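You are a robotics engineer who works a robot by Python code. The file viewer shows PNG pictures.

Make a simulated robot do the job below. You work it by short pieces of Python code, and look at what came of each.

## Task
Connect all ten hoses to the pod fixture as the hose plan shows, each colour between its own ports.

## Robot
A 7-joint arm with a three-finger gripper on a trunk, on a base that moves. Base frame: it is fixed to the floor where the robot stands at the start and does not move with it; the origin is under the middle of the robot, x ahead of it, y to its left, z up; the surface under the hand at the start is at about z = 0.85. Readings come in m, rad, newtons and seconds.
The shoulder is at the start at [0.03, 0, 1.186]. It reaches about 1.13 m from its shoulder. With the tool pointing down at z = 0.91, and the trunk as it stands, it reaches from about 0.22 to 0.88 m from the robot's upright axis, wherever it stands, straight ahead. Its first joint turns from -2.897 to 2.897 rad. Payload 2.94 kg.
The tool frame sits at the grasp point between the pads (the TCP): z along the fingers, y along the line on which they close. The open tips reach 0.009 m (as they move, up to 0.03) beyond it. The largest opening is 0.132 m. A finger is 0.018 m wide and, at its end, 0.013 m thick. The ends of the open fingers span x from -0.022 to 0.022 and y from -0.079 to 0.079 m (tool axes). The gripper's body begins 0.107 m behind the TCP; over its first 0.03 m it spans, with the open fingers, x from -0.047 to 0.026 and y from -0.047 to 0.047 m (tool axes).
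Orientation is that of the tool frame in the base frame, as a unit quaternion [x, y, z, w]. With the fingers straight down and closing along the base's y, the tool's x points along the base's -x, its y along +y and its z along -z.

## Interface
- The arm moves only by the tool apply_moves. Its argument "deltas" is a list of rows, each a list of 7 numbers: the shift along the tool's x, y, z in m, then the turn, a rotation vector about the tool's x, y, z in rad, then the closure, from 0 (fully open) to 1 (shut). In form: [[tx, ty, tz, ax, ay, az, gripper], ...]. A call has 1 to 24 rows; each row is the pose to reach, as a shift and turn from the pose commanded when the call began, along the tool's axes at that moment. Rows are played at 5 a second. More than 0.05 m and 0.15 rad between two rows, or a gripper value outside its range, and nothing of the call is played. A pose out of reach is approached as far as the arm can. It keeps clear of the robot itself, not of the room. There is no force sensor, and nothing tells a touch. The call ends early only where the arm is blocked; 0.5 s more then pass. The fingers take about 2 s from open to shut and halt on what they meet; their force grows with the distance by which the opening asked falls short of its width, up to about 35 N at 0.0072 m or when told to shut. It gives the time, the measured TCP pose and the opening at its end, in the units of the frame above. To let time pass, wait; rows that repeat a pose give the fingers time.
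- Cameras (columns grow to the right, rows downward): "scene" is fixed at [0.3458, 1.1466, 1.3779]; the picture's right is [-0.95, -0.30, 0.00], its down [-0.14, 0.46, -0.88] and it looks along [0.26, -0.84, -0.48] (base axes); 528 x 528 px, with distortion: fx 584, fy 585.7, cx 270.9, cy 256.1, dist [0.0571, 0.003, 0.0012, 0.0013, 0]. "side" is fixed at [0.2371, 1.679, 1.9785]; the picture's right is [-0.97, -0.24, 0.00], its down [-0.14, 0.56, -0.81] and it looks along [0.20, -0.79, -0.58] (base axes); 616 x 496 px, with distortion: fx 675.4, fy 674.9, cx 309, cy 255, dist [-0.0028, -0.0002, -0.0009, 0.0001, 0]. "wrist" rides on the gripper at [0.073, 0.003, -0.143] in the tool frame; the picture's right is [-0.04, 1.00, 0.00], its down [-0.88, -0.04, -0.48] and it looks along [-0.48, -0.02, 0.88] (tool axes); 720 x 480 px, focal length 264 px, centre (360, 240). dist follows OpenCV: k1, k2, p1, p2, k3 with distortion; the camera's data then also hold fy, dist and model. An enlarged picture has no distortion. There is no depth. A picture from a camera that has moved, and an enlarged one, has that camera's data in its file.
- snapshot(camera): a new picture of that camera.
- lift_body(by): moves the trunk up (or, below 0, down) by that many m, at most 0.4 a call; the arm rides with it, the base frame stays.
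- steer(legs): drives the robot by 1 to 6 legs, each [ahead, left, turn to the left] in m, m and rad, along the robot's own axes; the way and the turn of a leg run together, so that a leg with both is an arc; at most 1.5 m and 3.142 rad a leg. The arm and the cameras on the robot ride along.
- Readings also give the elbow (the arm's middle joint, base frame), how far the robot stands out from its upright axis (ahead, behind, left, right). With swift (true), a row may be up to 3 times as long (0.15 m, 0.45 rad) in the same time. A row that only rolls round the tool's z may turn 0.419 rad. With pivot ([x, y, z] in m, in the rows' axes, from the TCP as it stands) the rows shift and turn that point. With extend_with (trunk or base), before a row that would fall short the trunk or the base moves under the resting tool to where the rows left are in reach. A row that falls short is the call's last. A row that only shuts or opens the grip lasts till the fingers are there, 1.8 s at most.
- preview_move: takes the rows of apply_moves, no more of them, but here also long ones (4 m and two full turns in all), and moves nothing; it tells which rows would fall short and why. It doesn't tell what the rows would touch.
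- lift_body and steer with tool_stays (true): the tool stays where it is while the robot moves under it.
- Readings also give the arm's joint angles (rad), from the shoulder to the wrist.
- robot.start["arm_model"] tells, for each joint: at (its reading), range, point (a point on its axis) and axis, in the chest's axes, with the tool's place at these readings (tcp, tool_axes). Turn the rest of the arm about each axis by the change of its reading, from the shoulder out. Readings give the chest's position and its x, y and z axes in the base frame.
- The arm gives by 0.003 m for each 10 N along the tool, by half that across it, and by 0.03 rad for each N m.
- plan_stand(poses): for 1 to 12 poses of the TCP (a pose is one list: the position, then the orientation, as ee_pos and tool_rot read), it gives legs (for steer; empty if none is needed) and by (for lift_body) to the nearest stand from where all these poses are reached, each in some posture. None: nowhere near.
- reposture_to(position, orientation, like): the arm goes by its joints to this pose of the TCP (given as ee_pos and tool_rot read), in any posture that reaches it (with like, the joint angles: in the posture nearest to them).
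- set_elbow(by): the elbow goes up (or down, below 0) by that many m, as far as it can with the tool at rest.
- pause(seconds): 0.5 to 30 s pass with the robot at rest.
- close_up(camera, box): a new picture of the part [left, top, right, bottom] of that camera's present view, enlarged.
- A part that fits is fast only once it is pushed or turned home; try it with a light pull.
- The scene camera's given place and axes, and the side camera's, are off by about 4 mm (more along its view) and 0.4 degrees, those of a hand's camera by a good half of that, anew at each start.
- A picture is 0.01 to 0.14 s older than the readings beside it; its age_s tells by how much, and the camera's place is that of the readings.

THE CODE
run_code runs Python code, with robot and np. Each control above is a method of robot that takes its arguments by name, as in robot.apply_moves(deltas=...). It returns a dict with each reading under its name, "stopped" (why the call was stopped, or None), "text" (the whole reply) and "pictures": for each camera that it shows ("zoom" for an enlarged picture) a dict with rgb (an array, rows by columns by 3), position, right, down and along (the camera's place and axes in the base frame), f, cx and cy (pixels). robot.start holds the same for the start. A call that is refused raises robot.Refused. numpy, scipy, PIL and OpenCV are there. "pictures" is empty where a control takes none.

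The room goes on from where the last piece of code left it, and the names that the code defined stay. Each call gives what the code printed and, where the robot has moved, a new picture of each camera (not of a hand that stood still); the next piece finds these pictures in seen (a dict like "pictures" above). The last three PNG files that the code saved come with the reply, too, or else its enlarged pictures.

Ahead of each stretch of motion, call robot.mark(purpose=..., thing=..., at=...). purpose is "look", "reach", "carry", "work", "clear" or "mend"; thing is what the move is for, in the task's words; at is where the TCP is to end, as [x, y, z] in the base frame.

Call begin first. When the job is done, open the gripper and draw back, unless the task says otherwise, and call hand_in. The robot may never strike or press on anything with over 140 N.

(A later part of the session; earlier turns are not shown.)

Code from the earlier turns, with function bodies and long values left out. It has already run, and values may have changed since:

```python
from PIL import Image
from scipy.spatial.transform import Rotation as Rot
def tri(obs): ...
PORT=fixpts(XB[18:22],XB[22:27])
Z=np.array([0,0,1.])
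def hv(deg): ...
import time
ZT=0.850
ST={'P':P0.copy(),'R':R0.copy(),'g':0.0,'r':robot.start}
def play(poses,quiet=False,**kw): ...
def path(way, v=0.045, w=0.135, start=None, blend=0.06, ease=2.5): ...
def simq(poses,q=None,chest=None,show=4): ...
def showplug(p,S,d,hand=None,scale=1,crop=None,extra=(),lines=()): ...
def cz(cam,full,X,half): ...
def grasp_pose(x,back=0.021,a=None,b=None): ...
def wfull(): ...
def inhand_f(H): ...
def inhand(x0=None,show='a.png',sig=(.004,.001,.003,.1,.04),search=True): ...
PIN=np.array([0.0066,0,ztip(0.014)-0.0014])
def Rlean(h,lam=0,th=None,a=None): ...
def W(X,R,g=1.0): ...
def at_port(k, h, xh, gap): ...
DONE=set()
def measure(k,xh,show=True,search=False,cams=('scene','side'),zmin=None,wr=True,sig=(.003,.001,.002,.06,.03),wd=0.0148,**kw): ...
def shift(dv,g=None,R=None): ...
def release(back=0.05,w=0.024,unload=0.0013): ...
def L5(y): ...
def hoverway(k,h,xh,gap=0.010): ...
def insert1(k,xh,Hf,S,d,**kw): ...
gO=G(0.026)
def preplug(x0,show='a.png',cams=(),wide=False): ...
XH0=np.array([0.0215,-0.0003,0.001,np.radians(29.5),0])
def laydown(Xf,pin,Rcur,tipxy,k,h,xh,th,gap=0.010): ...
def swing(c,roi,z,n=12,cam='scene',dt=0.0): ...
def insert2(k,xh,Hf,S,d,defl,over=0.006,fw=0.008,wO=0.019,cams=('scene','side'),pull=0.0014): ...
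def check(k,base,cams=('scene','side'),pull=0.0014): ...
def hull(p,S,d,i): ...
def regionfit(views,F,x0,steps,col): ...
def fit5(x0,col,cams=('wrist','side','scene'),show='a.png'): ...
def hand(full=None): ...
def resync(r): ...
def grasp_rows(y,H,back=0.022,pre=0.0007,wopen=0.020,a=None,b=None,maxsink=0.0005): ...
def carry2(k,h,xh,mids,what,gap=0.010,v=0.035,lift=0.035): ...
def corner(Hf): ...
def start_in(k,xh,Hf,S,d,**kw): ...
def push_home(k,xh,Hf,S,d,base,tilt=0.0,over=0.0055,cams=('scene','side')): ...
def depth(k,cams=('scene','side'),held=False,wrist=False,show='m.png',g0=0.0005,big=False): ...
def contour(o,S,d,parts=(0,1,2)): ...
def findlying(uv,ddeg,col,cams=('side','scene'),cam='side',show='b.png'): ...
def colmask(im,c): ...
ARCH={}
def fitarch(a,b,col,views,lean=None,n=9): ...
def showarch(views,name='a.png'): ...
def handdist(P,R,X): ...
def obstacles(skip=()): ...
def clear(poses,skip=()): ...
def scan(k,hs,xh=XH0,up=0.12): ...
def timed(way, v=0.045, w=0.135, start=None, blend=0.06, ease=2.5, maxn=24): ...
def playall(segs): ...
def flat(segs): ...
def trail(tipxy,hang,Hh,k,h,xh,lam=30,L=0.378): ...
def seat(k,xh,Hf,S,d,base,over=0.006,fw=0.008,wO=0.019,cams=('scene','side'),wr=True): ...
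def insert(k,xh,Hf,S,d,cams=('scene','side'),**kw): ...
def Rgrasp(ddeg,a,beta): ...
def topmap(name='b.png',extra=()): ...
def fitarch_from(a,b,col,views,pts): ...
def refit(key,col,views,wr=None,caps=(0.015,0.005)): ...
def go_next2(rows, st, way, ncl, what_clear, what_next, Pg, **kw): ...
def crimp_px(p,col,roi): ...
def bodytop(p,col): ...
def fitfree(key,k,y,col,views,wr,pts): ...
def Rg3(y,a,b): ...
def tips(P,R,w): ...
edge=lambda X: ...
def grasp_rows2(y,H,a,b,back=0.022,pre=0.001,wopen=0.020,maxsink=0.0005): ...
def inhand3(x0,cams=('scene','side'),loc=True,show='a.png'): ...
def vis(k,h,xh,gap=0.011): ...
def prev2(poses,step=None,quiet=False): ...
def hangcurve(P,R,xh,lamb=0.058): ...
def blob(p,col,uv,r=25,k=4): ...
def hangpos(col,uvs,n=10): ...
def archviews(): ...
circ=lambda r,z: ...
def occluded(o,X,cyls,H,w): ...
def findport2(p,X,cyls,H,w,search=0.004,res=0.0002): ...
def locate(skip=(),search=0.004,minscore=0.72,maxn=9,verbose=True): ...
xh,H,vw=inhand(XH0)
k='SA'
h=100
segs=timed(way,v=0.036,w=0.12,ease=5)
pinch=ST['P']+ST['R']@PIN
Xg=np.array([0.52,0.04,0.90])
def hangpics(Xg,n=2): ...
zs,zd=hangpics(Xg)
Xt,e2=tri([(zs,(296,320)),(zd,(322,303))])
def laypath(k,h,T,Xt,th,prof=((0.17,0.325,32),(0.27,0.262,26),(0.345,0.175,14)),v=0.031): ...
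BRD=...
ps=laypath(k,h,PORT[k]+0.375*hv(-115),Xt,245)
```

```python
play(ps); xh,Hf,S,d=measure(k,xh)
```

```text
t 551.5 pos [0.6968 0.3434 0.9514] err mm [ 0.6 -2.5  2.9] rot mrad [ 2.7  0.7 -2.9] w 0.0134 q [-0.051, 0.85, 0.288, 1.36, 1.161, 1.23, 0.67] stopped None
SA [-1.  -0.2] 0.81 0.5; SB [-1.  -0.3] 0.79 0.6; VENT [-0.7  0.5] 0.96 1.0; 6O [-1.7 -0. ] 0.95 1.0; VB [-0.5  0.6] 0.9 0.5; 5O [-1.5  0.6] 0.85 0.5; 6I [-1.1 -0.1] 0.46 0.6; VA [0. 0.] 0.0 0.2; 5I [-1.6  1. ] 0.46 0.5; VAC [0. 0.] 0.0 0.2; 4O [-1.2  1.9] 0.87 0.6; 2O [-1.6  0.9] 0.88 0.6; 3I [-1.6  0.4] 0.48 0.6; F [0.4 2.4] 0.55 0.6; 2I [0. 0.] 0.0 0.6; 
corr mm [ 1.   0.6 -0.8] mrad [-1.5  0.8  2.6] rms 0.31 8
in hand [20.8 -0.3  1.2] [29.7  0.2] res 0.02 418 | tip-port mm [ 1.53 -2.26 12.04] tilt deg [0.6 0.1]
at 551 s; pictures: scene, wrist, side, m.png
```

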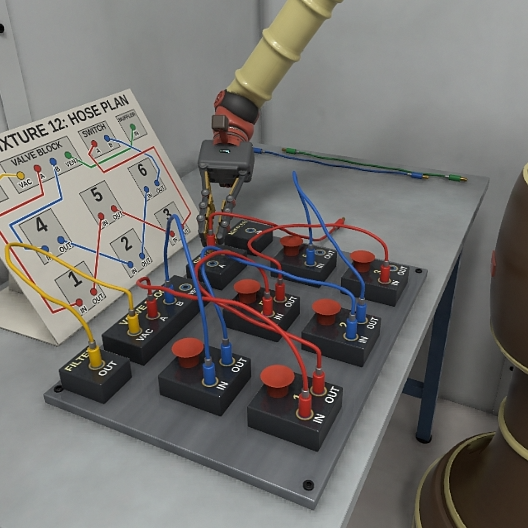

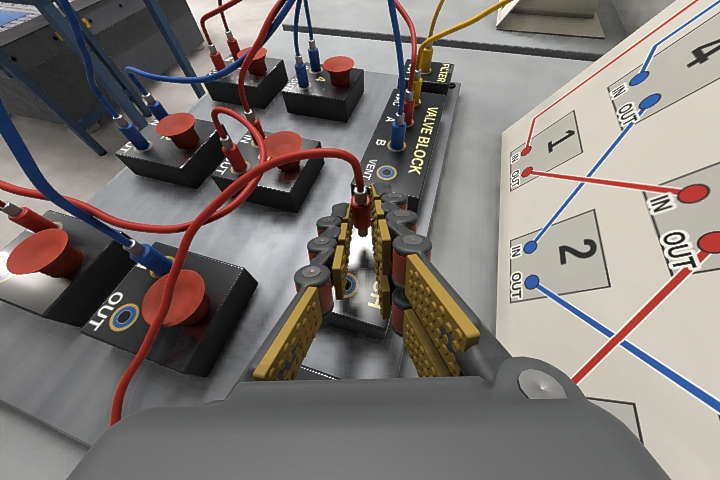

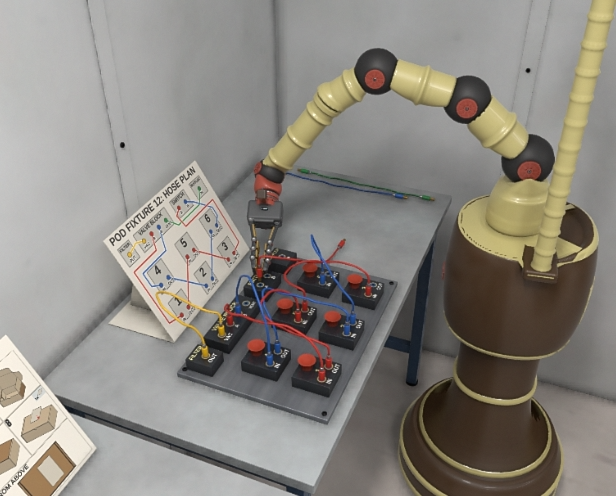

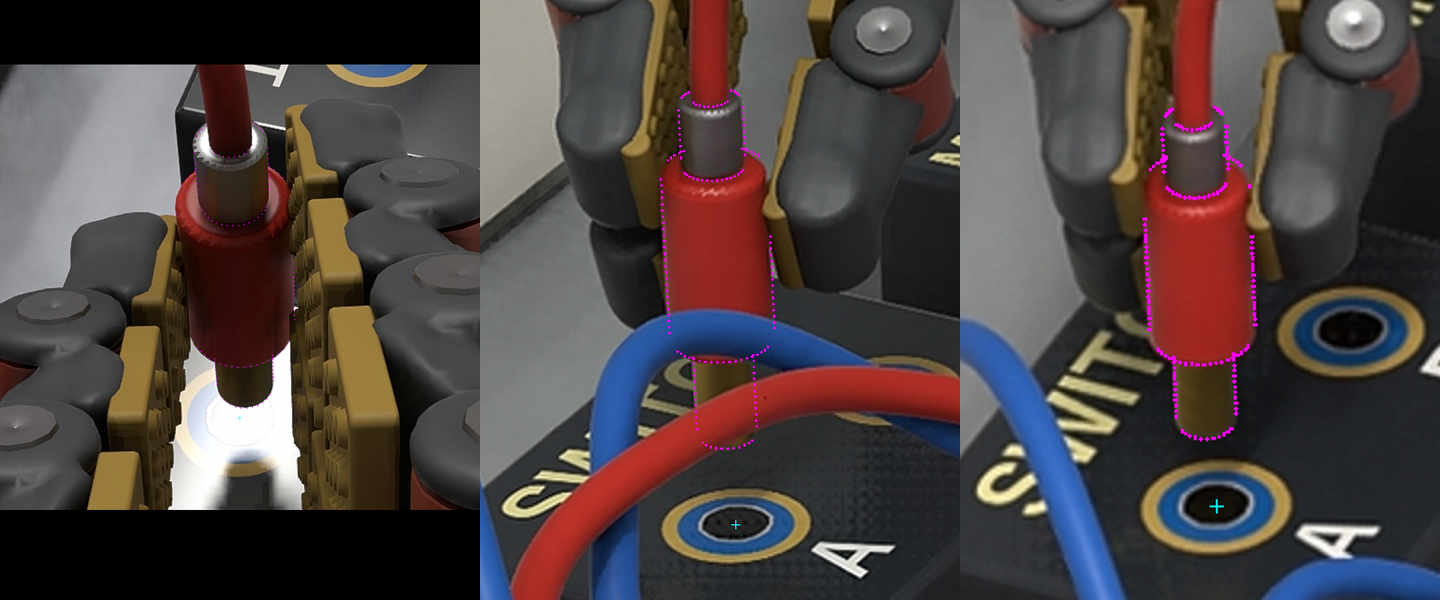

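```python
insert('SA',xh,Hf,S,d,fw=0.009)
```

```text
t 552.7 pos [0.6949 0.3457 0.9342] err mm [-0.  -2.6  3.3] rot mrad [ 4.3 -0.3 -1.1] w 0.0134 q [-0.054, 0.876, 0.293, 1.344, 1.166, 1.225, 0.665] stopped None
corr mm [0.9 0.2 0.7] mrad [-0.8  0.6  1.7] rms 0.26 5
in hand [20.7 -0.3  1.1] [29.5  0.3] res 0.01 354 | tip-port mm [ 0.08 -0.22 -4.14] tilt deg [ 0.1 -0.1]
corner minus shoulder mm -5.3
corr mm [1.3 0.5 0.6] mrad [-0.8  0.8  1.2] rms 0.27 5
in hand [20.5 -0.3  1. ] [29.4  0.4] res 0.01 323 | tip-port mm [ 0.22 -0.41 -8.19] tilt deg [0.3 0. ]
stage 1: arm gives 1.7 mm, corner 1.2 mm
t 556.7 pos [0.6946 0.3545 0.9303] err mm [ 1.2 -2.6  6.8] rot mrad [ 9.5 -1.1 -1.8] w 0.0134 q [-0.066, 0.887, 0.295, 1.333, 1.178, 1.222, 0.665] stopped None
corr mm [1.  0.3 1.4] mrad [-2.4  1.3  1.9] rms 0.34 7
SA shoulder gap mm 0.19 at [ 0.1 -0.1] tilt [-1.1  0.5] res 0.01 193
pressed: arm gives 6.0 mm, finger corner 2.8 mm
t 557.8 pos [0.6944 0.355  0.9305] err mm [ 1.  -2.1 -0.7] rot mrad [-0.7 -2.  -1.8] w 0.0134 q [-0.068, 0.869, 0.3, 1.349, 1.176, 1.208, 0.663] stopped None
corr mm [1.3 0.7 0.9] mrad [-1.4  0.9  1. ] rms 0.29 7
SA shoulder gap mm -0.37 at [-0.  -0.1] tilt [-1.1  0.9] res 0.01 186
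pulled: arm gives 1.4 mm, hand rose 0.2 mm
at 558 s; pictures: scene, wrist, side, m.png
```

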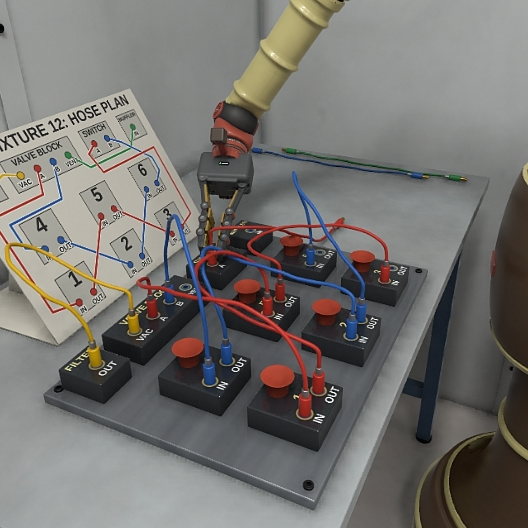

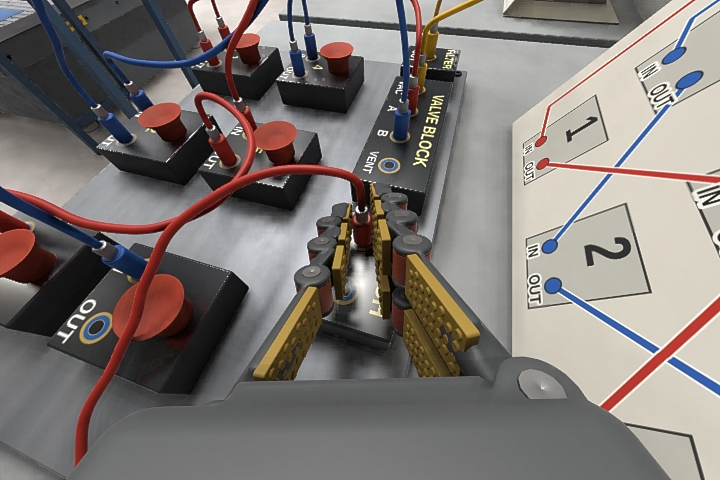

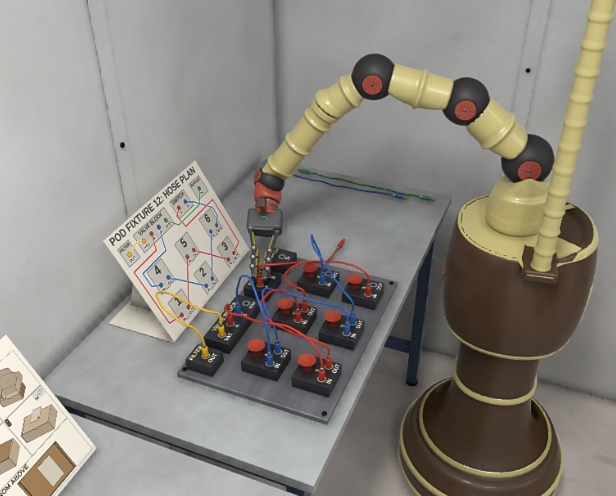

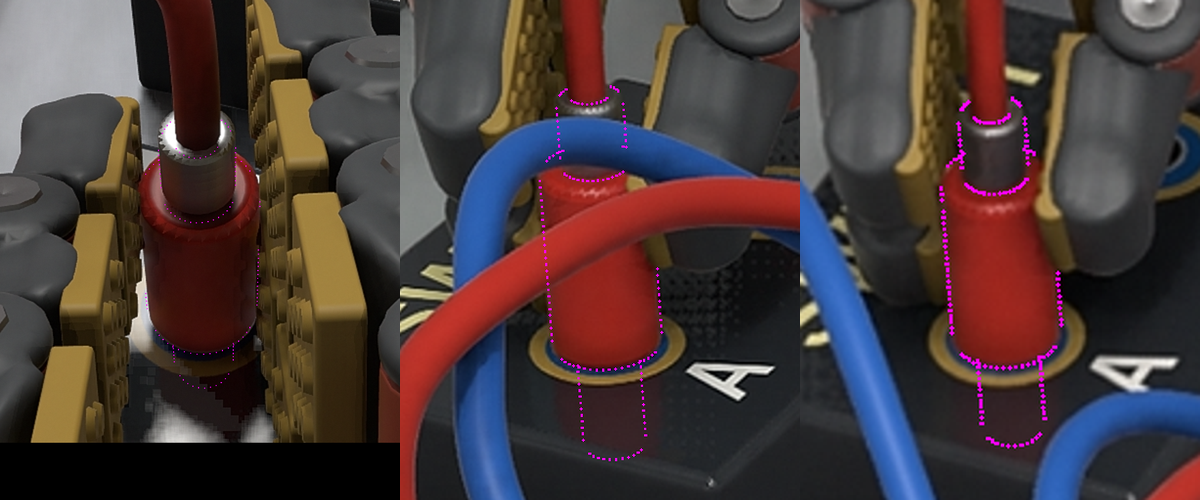

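```python
DONE.add('SA')
yR=findlying((341,243),-95,'red'); print(yR)
inc=np.degrees(yR[4]); aa=30-inc; bb=max(13.5-0.45*inc,4); S,d=L5(yR); Rg=Rg3(yR,aa,bb); Pg=S-0.022*d-Rg@PIN; print(aa,bb,np.round((tips(Pg,Rg,0.02)[:,2]-0.85)*1e3,1))
rows,st,wb=release(unload=ST['pull'],back=0.05,w=0.022)
way=[wb,W((0.67,0.25,1.03),Rlean(97,28),gO),W((0.58,0.14,1.03),Rlean(90,78),gO),(Pg-0.10*Rg[:,2],Rg,gO),(Pg-0.04*Rg[:,2],Rg,gO)]
ps=path(way,start=st); print(len(ps)); simq(ps,show=4); prev2(ps); print(clear(ps[2:],skip=('SA',)))
```

```text
plug [0.5347 0.0866] -100.1 table dz 0.8 mm, incline 0.1 deg res 0.00 306
[ 0.5347  0.0866 -1.747   0.0008  0.0024]
29.86435925086929 13.43896166289118 [ 0.8  3.5  9.5 12.3 16.1  2.4 -0.4]
18
0 [0.6947 0.3498 0.9347] [-0.06  0.88  0.29  1.34  1.16  1.22  0.67] 
4 [0.6807 0.2552 1.0223] [-0.    0.59  0.24  1.52  0.82  1.07  0.92] 
8 [0.6315 0.1914 1.0521] [-0.11  0.37  0.21  1.71  0.23  0.86  1.46] 
12 [0.5725 0.1448 1.0437] [-0.3   0.28  0.25  1.86 -0.43  0.87  2.2 ] 
16 [0.5262 0.1292 0.9241] [-0.41  0.36  0.47  1.91 -0.89  0.74  3.  ] 
17 [0.5272 0.1246 0.9166] [-0.4   0.34  0.54  1.87 -0.9   0.74  3.  ] 
every row is in reach
{'2O-6I': 33}
at 558 s; pictures: scene, wrist, side, b.png
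```

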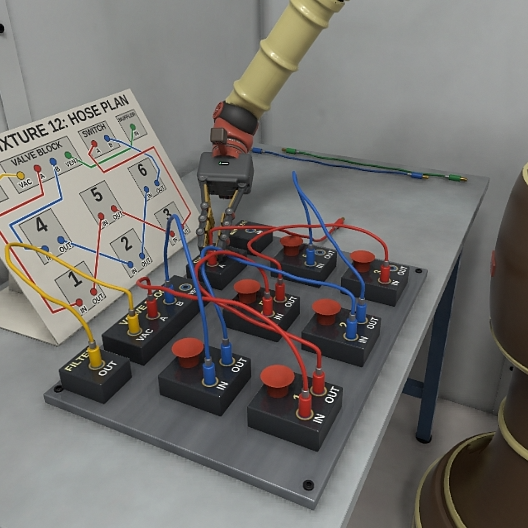

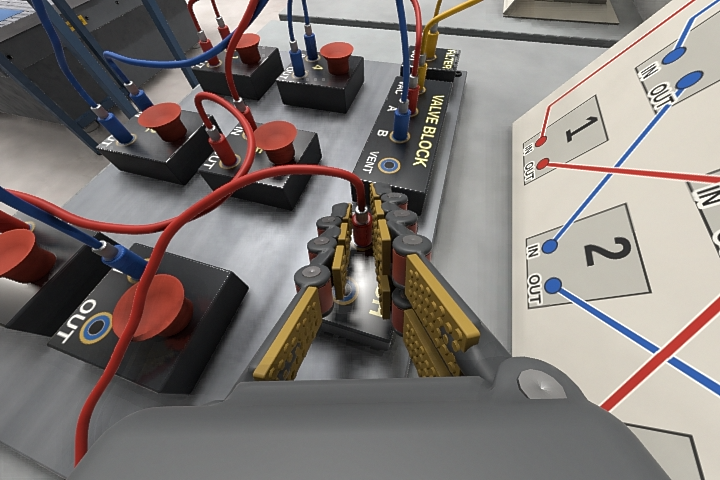

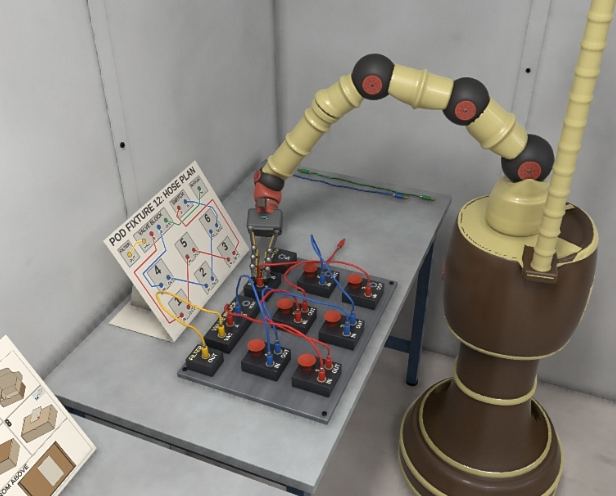

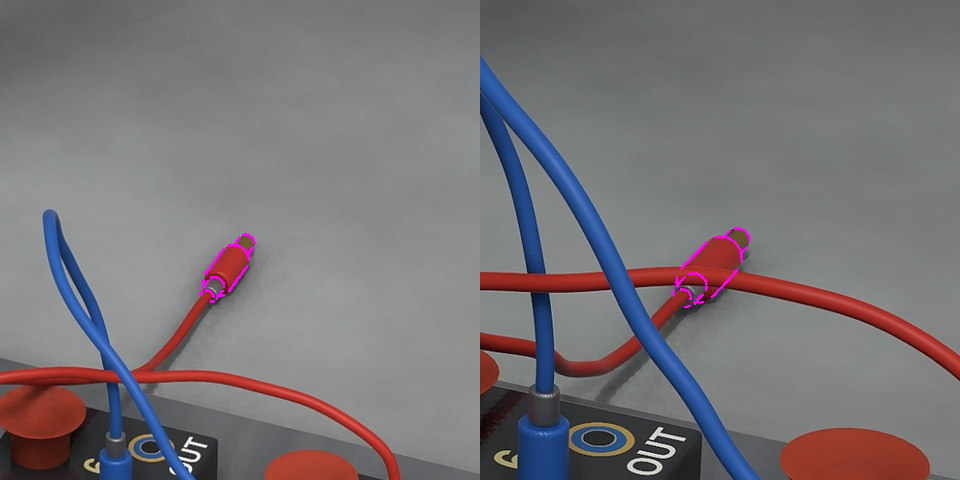

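```python
for aa,bb in((30,13.4),(26,11),(24,9)):
    Rg=Rg3(yR,aa,bb); Pg=S-0.022*d-Rg@PIN
    way=[wb,W((0.67,0.25,1.03),Rlean(97,28),gO),W((0.58,0.14,1.03),Rlean(90,80),gO),(Pg-0.10*Rg[:,2],Rg,gO),(Pg-0.04*Rg[:,2],Rg,gO)]
    ps=path(way,start=st); Rz=Rot.from_rotvec([0,0,np.radians(-4)]).as_matrix()
    print(aa,bb,np.round((tips(Pg,Rg,0.0145)[:,2]-0.85)*1e3,1)); simq(ps+[(Pg,Rg,1)],show=100); prev2(ps+[(Pg,Rg,1),(Pg,Rz@Rg,1)])
```

```text
30 13.4 [ 0.8  3.6  9.5 12.3 16.2  3.7  1. ]
0 [0.6946 0.3502 0.9344] [-0.06  0.88  0.29  1.34  1.16  1.22  0.67] 
19 [0.5317 0.1036 0.8828] [-0.36  0.27  0.79  1.7  -0.94  0.72  3.  ] 
every row is in reach
26 11 [ 1.3  3.6  9.  11.3 14.8  4.1  1.8]
0 [0.6946 0.3499 0.9346] [-0.06  0.88  0.29  1.34  1.16  1.22  0.67] 
18 [0.5323 0.1017 0.8835] [-0.32  0.4   0.51  1.89 -0.94  0.62  2.97] 
every row is in reach
24 9 [ 1.4  3.3  8.7 10.5 13.8  4.4  2.5]
0 [0.6946 0.35   0.9346] [-0.06  0.88  0.29  1.34  1.16  1.22  0.67] 
18 [0.533  0.1006 0.8838] [-0.29  0.4   0.49  1.9  -0.87  0.59  2.87] 
every row is in reach
at 558 s; pictures: scene, wrist, side
```

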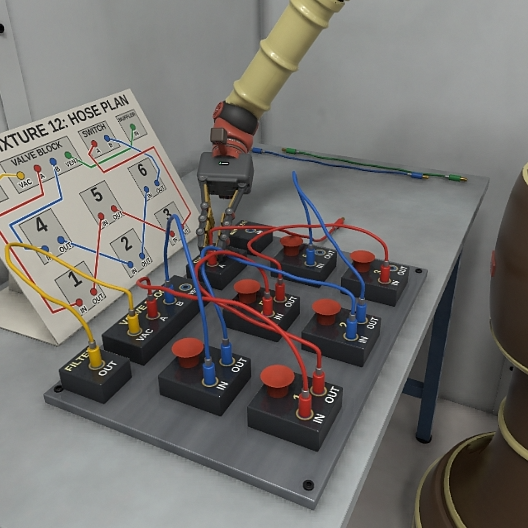

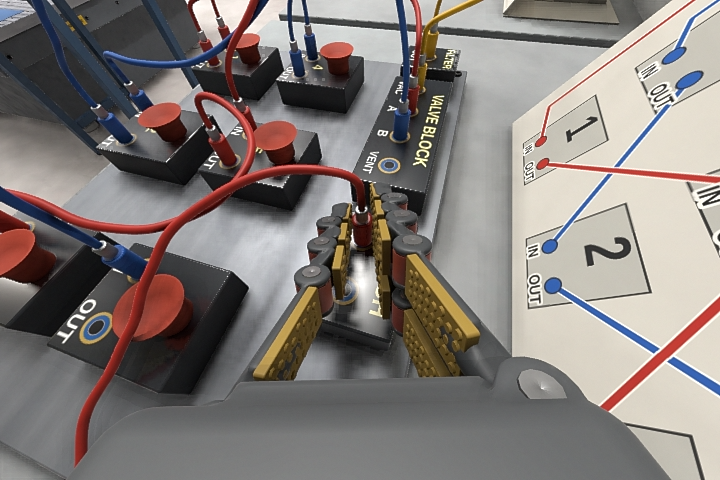

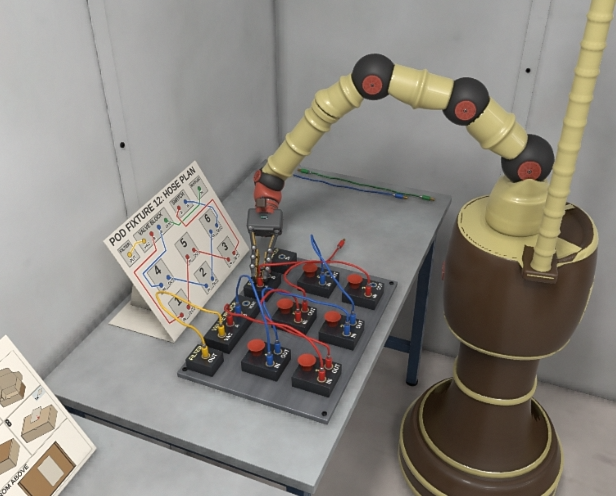

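```python
aa,bb=26,12; Rg=Rg3(yR,aa,bb); Pg=S-0.022*d-Rg@PIN
way=[wb,W((0.675,0.24,1.03),Rlean(97,28),gO),W((0.585,0.13,1.03),Rlean(90,80),gO),(Pg-0.10*Rg[:,2],Rg,gO),(Pg-0.04*Rg[:,2],Rg,gO)]
ps=path(way,start=st); print(clear(ps[2:]+[(Pg,Rg,1)],skip=('SA',)))
go_next2(rows,st,way,1,'red hose at SWITCH A','free end of the red hose',Pg,w=0.125)
y,H=fit5(yR,'red',cams=('wrist','side'))
```

```text
{}
t 560.5 pos [0.7013 0.3125 0.9613] err mm [ 0.3 -1.9  2.7] rot mrad [3.  0.4 5.9] w 0.0216 q [-0.003, 0.845, 0.281, 1.346, 1.112, 1.271, 0.689] stopped None
t 564.6 pos [0.5279 0.1193 0.922 ] err mm [ 0.3 -1.   3.4] rot mrad [-0.7 -3.3  0.9] w 0.0248 q [-0.358, 0.302, 0.531, 1.899, -0.866, 0.668, 2.913] stopped None
plug [0.5337 0.0841] -100.1 table dz 1.0 mm, incline -0.1 deg res 0.01 162
at 565 s; pictures: scene, wrist, side, a.png
```

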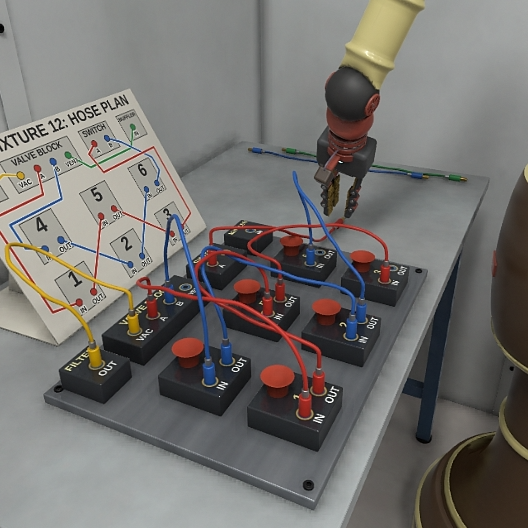

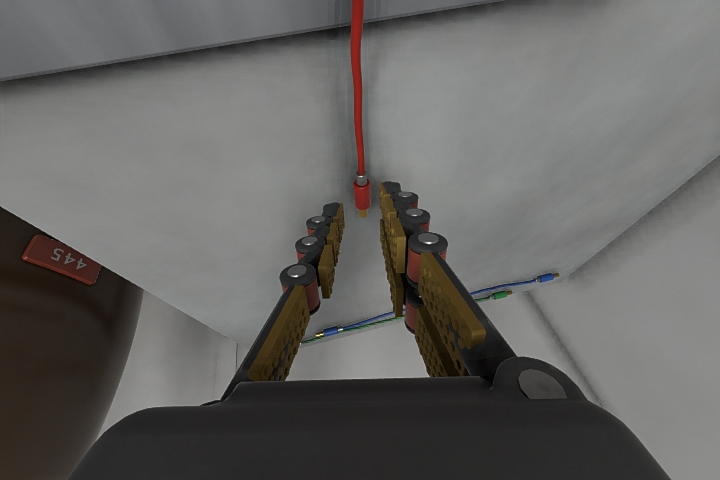

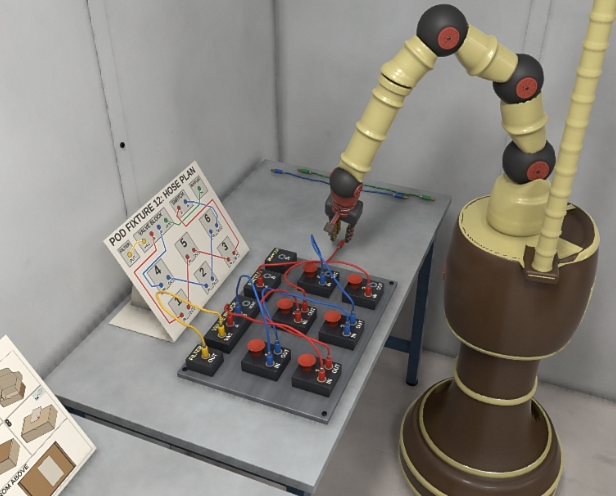

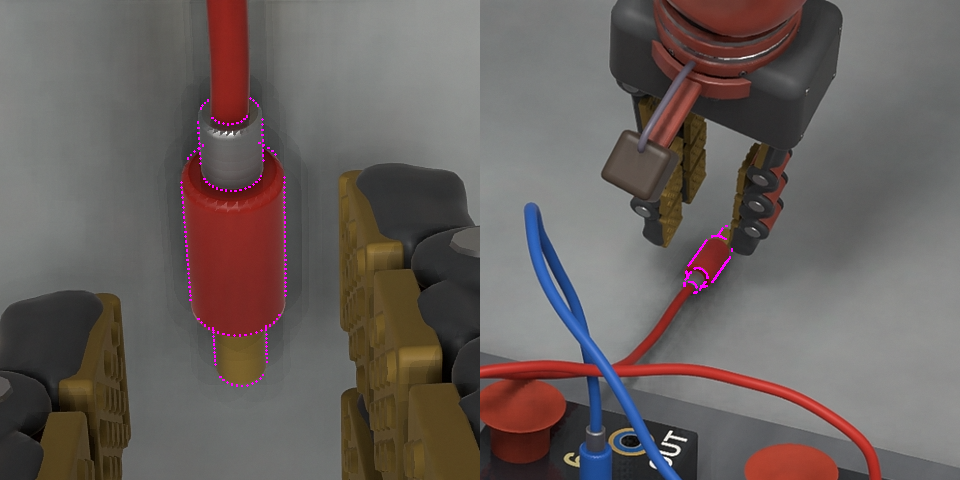

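```python
fit5.ztab=min(fit5.ztab,ZT+0.0005)
play(grasp_rows2(y,H,aa,bb,back=0.0228,pre=0.0015)); x0=XH0.copy(); x0[3]=np.radians(26); xh,H,vw=inhand(x0)
showplug(vw,*inhand_f(H)(xh),hand=(H[0],H[1],0.0148,0.026)).crop((120,0,600,480)).save('a.png')
a=np.degrees(xh[3]); k='3O'; h=75
mids=[W((0.515,0.125,0.98),Rlean(78,62,70,a=a)),W((0.45,0.21,1.02),Rlean(75,32,45,a=a)),W((0.412,0.285,1.01),Rlean(75,10,25,a=a))]
way=[shift([0,0,0.035])]+mids+hoverway(k,h,xh)
for w_ in way: print(np.round(np.linalg.norm(w_[0]+w_[1]@PIN-PORT['SA']-Z*0.0365),3),'wrist',w_[0]-0.27*w_[1][:,2])
ax=np.array([0.032,0.078]); TR=np.r_[circ(0.185,0.98),circ(0.21,0.9),circ(0.09,1.1),circ(0.075,1.19)]
ps=path(way,blend=0.03,v=0.035,w=0.125); print(len(ps)); simq(ps,show=3); prev2(ps); print(clear(ps),'trunk',min(handdist(p,r,TR).min() for p,r,g in ps))
```

```text
room 0.1 sink 0.1 up 1.5 in-hand angle 25.9
t 566.3 pos [0.535  0.0975 0.8821] err mm [ 1.9 -3.2  4.7] rot mrad [ 0.5 -8.2 -1.2] w 0.0139 q [-0.312, 0.354, 0.599, 1.845, -0.97, 0.618, 2.995] stopped None
in hand mm [22.39 -0.34  0.7 ] deg [25.7 -0.8] res 0.06 128 sd [0.8 0.  0.7 6.4 2. ]
0.321 wrist [0.5042 0.2261 1.1498]
0.307 wrist [0.5443 0.0957 1.273 ]
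0.303 wrist [0.4511 0.0205 1.2473]
0.301 wrist [0.3638 0.0347 1.1604]
0.295 wrist [0.3352 0.0418 1.0953]
0.292 wrist [0.3352 0.0418 1.0653]
19
0 [0.5331 0.1007 0.8842] [-0.31  0.37  0.59  1.84 -0.95  0.62  2.97] 
3 [0.5269 0.1065 0.9459] [-0.21  0.29  0.41  1.95 -0.52  0.59  2.48] 
6 [0.5157 0.1169 1.0016] [-0.04  0.25  0.28  1.98  0.1   0.73  1.82] 
9 [0.4769 0.158  1.0231] [0.08 0.16 0.32 2.09 0.61 0.78 1.37] 
12 [0.4368 0.2078 1.0316] [0.16 0.07 0.45 2.2  1.08 0.89 0.9 ] 
15 [0.4037 0.2665 1.0025] [0.15 0.06 0.74 2.22 1.58 1.05 0.23] 
18 [0.3998 0.2764 0.9485] [ 0.14  0.17  0.91  2.11  1.72  1.13 -0.06] 
every row is in reach
{'cups': 18, '5O-3I': 34, 'plug3I': 36} trunk 0.08463951289010783
at 566 s; pictures: scene, wrist, side, a.png
```

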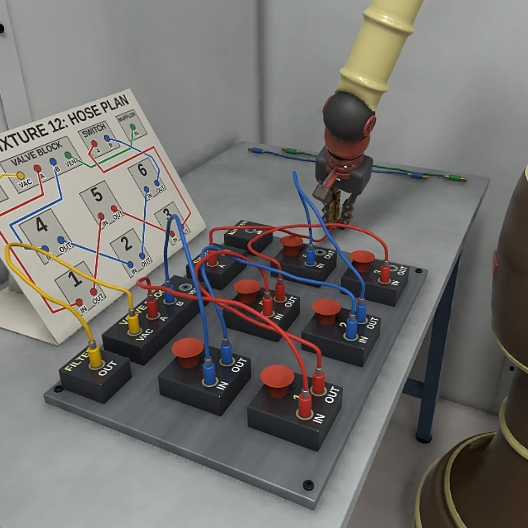

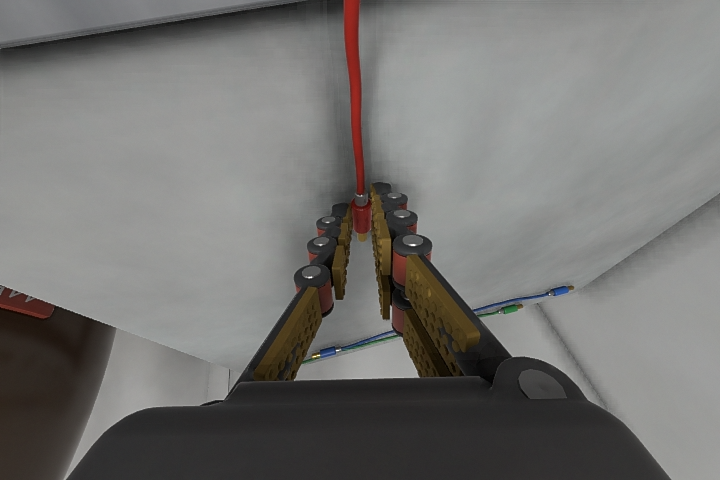

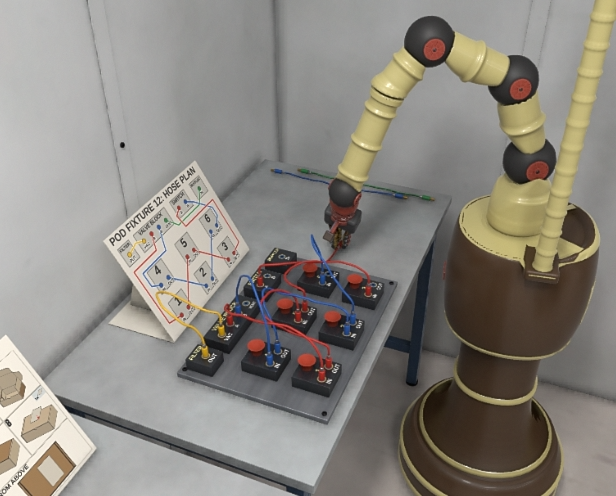

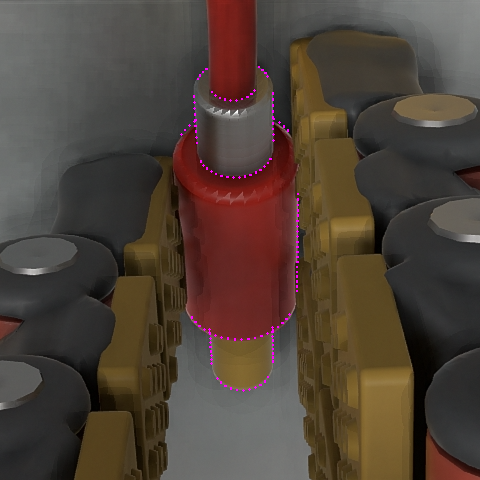

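```python
robot.mark(purpose='carry',thing='red hose to pod 3 OUT',at=[float(v) for v in ps[-1][0]])
play(ps); xh,Hf,S,d=measure(k,xh)
```

```text
t 570.8 pos [0.4003 0.2744 0.9507] err mm [ 0.5 -2.   2.2] rot mrad [-1.6 -4.6  1.8] w 0.0139 q [0.141, 0.124, 0.948, 2.094, 1.71, 1.129, -0.051] stopped None
3O [-0.4  0.7] 0.96 0.5; 3I [0. 0.] 0.0 0.3; 6O [-0.1  0.5] 0.94 1.0; 6I [-0.2  0.5] 0.9 0.5; 2O [0.  0.9] 0.88 0.5; 5O [0.3 0.9] 0.88 0.5; 2I [0. 0.] 0.0 0.1; M [ 0.8 -0.3] 0.94 1.0; SB [1.4 0.4] 0.95 1.0; 5I [0.3 1.2] 0.43 0.5; VENT [2.  0.8] 0.21 1.0; SA [1.3 0.5] 0.89 0.5; 1O [0.3 1.4] 0.31 0.6; 4O [1.4 1.7] 0.54 0.5; VB [2.1 1.2] 0.87 0.5; 
corr mm [ 0.9 -0.5 -0.4] mrad [0.5 2.6 3.8] rms 0.41 9
in hand [22.4 -0.4  0.5] [25.  -0.5] res 0.00 443 | tip-port mm [ 0.7  -4.12 11.65] tilt deg [ 0.2 -0.8]
at 571 s; pictures: scene, wrist, side, m.png
```

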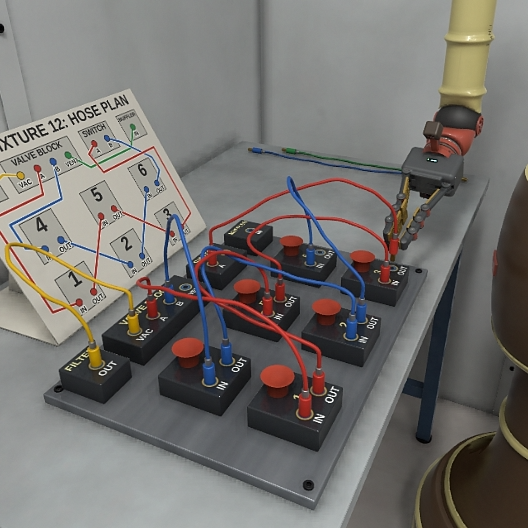

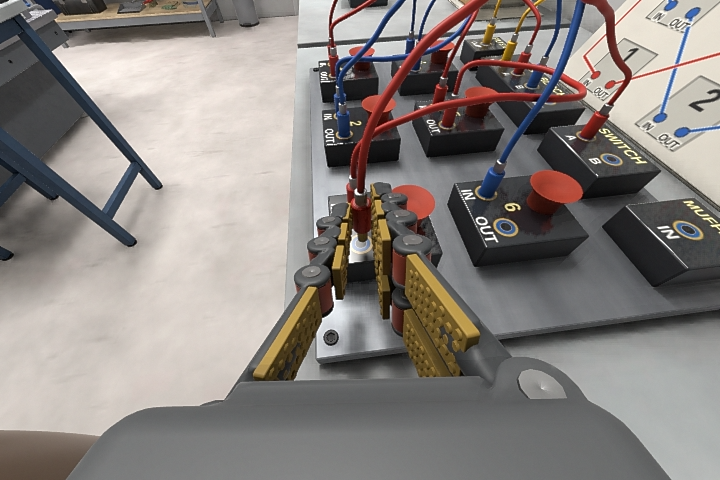

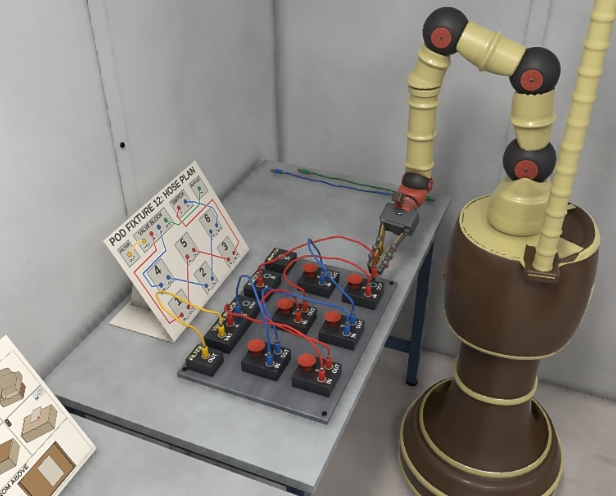

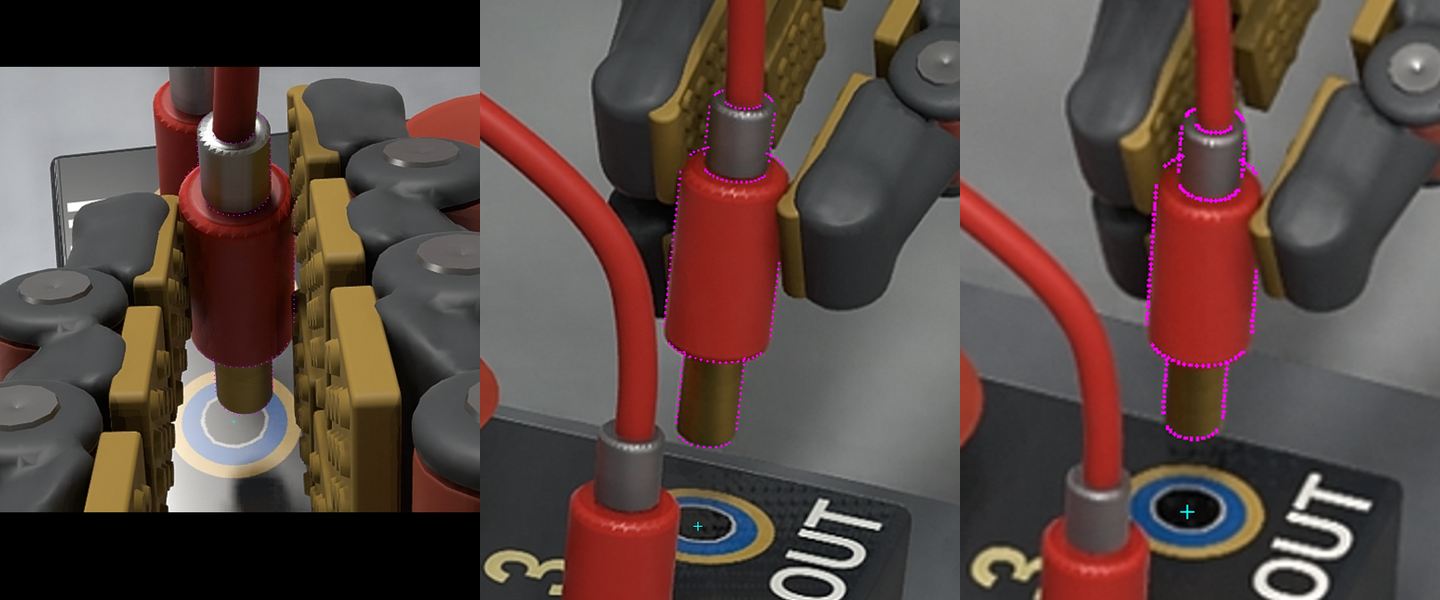

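```python
insert('3O',xh,Hf,S,d,fw=0.008)
```

```text
t 572.3 pos [0.4005 0.2771 0.9338] err mm [ 1.4 -2.8  2.8] rot mrad [6.8 0.1 2.5] w 0.0139 q [0.138, 0.176, 0.981, 2.047, 1.724, 1.152, -0.079] stopped None
corr mm [ 2.  -0.2 -0. ] mrad [0.1 1.7 4. ] rms 0.38 7
in hand [22.2 -0.5  0.3] [24.8 -0.4] res 0.01 381 | tip-port mm [ 0.19 -0.2  -4.45] tilt deg [-0.1  0.2]
corner minus shoulder mm -4.7
corr mm [ 1.1 -0.1  0.2] mrad [0.5 2.4 2.5] rms 0.31 8
in hand [22.2 -0.4  0.3] [24.7 -0.4] res 0.01 351 | tip-port mm [ 0.07 -0.3  -8.72] tilt deg [-0.2  0.2]
stage 1: arm gives 1.5 mm, corner 1.4 mm
t 576.6 pos [0.4024 0.2855 0.9295] err mm [ 1.2 -2.1  6.8] rot mrad [11.  -7.2  4.9] w 0.0139 q [0.11, 0.19, 0.99, 2.03, 1.752, 1.159, -0.086] stopped None
corr mm [ 0.9 -0.7  0. ] mrad [0.1 3.3 3.2] rms 0.36 8
3O shoulder gap mm -0.04 at [ 0.1 -0.2] tilt [-1.1  1. ] res 0.02 206
pressed: arm gives 5.3 mm, finger corner 2.2 mm
t 577.2 pos [0.4026 0.286  0.9297] err mm [ 1.4 -1.6  0.1] rot mrad [-3.5 -0.1  4.8] w 0.0139 q [0.105, 0.178, 0.984, 2.04, 1.756, 1.147, -0.079] stopped None
corr mm [ 1.3 -0.2  0.3] mrad [3.  1.3 3.1] rms 0.34 7
3O shoulder gap mm -0.32 at [ 0.1 -0.2] tilt [-1.1  1.7] res 0.01 195
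pulled: arm gives 1.4 mm, hand rose 0.2 mm
at 577 s; pictures: scene, wrist, side, m.png
```

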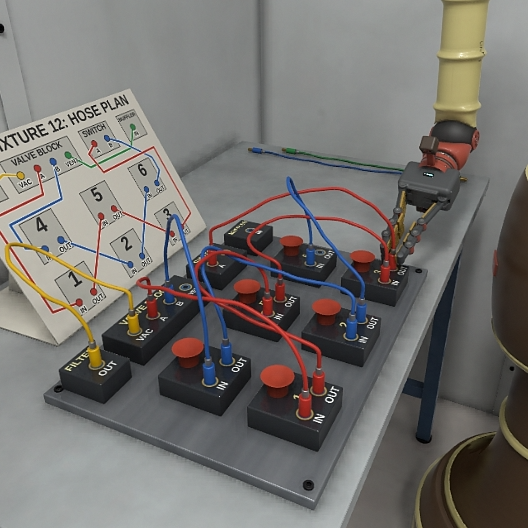

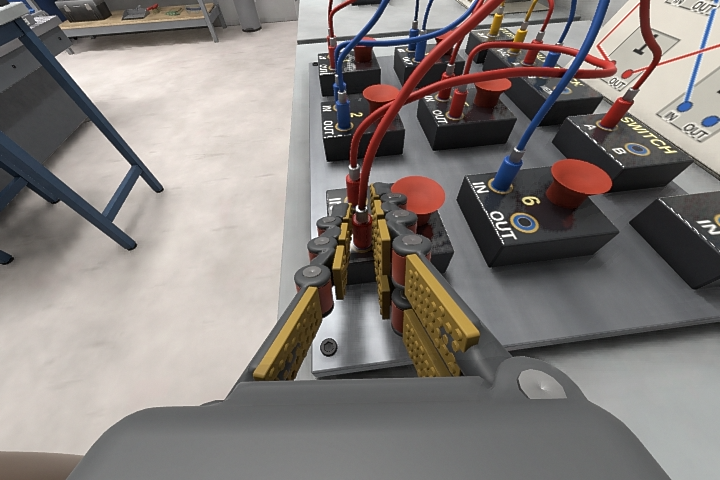

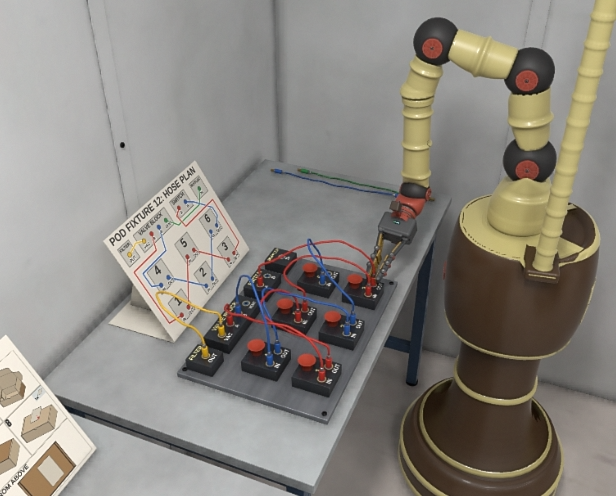

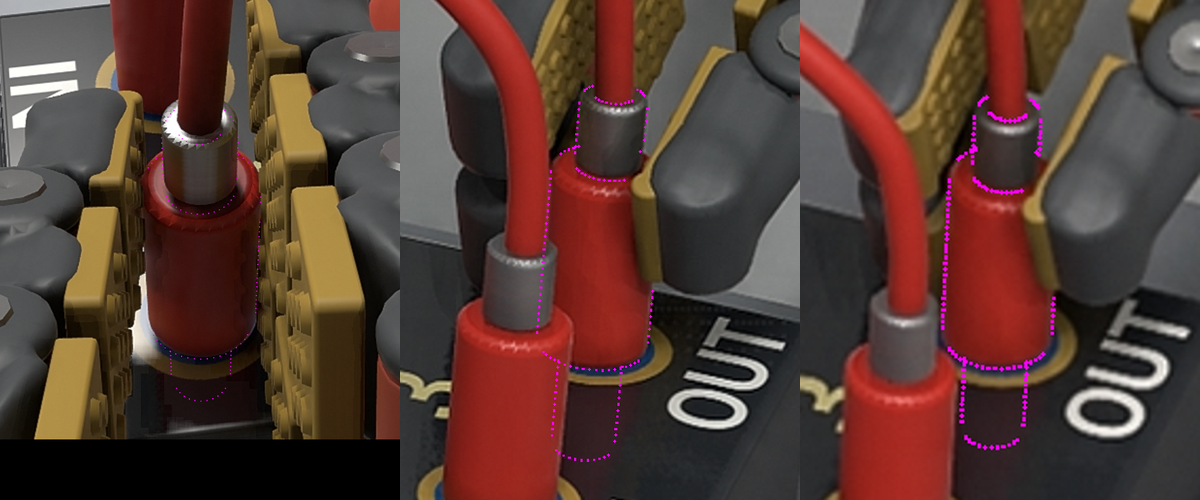

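```python
DONE.add('3O')
V_=archviews(); f,H=wfull()
fitarch_from('SA','3O','red',V_,[(0.68,0.37,0.975),(0.62,0.35,1.005),(0.545,0.325,1.03),(0.47,0.315,1.02),(0.415,0.306,0.985)]); refit('SA-3O','red',V_,f); refit('2O-6I','blue',V_,f); refit('5O-3I','red',V_,f)
print(ARCH['SA-3O'][::5]); showarch(V_)
scan('SB',[90,100,110]); scan('6O',[45,60,75,90]); scan('VENT',[100,110,120])
yG=findlying((304,171),-8,'green',show='c.png'); yR=findlying((277,171),-8,'blue')
Pg,Rg=grasp_pose(yR[:3],0.022)
rows,st,wb=release(unload=ST['pull'],back=0.05,w=0.021)
way=[wb,W((0.44,0.16,1.01),Rlean(88,25),gO),W((0.60,-0.08,1.05),Rlean(130,68),gO),(Pg-0.12*Rg[:,2],Rg,gO),(Pg-0.04*Rg[:,2],Rg,gO)]
ps=path(way,start=st); print(len(ps)); simq(ps,show=4); prev2(ps+[(Pg,Rg,1)]); print(clear(ps[2:],skip=('3O',)),'min wrist y',min((p-0.27*r[:,2])[1] for p,r,g in ps))
```

```text
SA 3O cost 44 top [0.5178 0.3258 1.0307] xmax [0.6897 0.3732 0.9335]
SA-3O cost 33 top [0.5118 0.324  1.0312]
2O-6I cost 45 top [0.55   0.3948 1.067 ]
5O-3I cost 82 top [0.5335 0.3412 0.9897]
[[0.6897 0.3732 0.9335]
 [0.6858 0.3769 0.9588]
 [0.6658 0.3777 0.9764]
 [0.6347 0.3689 0.9904]
 [0.6075 0.3542 1.0067]
 [0.578  0.3415 1.0193]
 [0.5445 0.3324 1.0269]
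 [0.5118 0.324  1.0312]
 [0.4798 0.3179 1.0257]
 [0.4496 0.3134 1.0104]
 [0.4246 0.309  0.9885]
 [0.409  0.3048 0.9585]]
SB 90 seat {'plugSA': 26, 'SA-3O': 32} | from above {'plugSA': 26, 'SA-3O': 32}
SB 100 seat {'plugSA': 24, 'SA-3O': 30} | from above {'plugSA': 24, 'SA-3O': 30}
SB 110 seat {'plugSA': 21, 'SA-3O': 27} | from above {'plugSA': 21, 'SA-3O': 27}
6O 45 seat {'plug6I': 18, 'cups': 19, '2O-6I': 24} | from above {'SA-3O': 14, 'plug6I': 18, 'cups': 19, '2O-6I': 24, '5O-3I': 28}
6O 60 seat {'cups': 13, 'plug6I': 23, '2O-6I': 29} | from above {'cups': 13, 'SA-3O': 17, 'plug6I': 23, '2O-6I': 29, '5O-3I': 31}
6O 75 seat {'cups': 8, 'plug6I': 26, '2O-6I': 32} | from above {'cups': 8, 'SA-3O': 21, 'plug6I': 26, '2O-6I': 31, '5O-3I': 36}
6O 90 seat {'cups': 5, 'plug6I': 26, '2O-6I': 32} | from above {'cups': 5, 'plug6I': 26, 'SA-3O': 27, '2O-6I': 30}
VENT 100 seat {'SA-3O': 0, 'plugSA': 0, 'plugVB': 24, 'VB-4I': 30} | from above {'SA-3O': 0, 'plugSA': 0, 'plugVB': 24, 'VB-4I': 30}
VENT 110 seat {'SA-3O': 0, 'plugSA': 0, 'plugVB': 21, 'VB-4I': 27} | from above {'SA-3O': 0, 'plugSA': 0, 'plugVB': 21, 'VB-4I': 27}
VENT 120 seat {'plugSA': 2, 'SA-3O': 5, 'plugVB': 17, 'VB-4I': 23} | from above {'plugSA': 2, 'SA-3O': 5, 'plugVB': 17, 'VB-4I': 23}
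plug [ 0.7455 -0.3196] -11.3 table dz 0.3 mm, incline 0.6 deg res 0.00 341
plug [ 0.834  -0.2963] -9.7 table dz 0.8 mm, incline 0.4 deg res 0.00 338
24
0 [0.3992 0.2802 0.9325] [ 0.13  0.18  0.98  2.04  1.74  1.15 -0.08] 
4 [0.4201 0.1798 0.9989] [0.27 0.04 0.63 2.16 1.17 0.9  0.38] 
8 [0.4884 0.0726 1.0423] [0.25 0.1  0.38 2.01 0.51 0.84 0.74] 
12 [ 0.572  -0.0415  1.0675] [0.25 0.2  0.3  1.82 0.04 0.79 0.73] 
16 [ 0.6613 -0.1727  1.0399] [0.43 0.35 0.31 1.66 0.14 0.53 0.09] 
20 [ 0.7538 -0.3053  0.9784] [ 0.64  0.67  0.36  1.25  0.76  0.61 -0.97] 
23 [ 0.7959 -0.3041  0.9157] [ 0.61  0.84  0.35  1.11  0.8   0.59 -1.  ] 
every row is in reach
{} min wrist y -0.3391300391830137
at 577 s; pictures: scene, wrist, side, a.png, c.png, b.png
```

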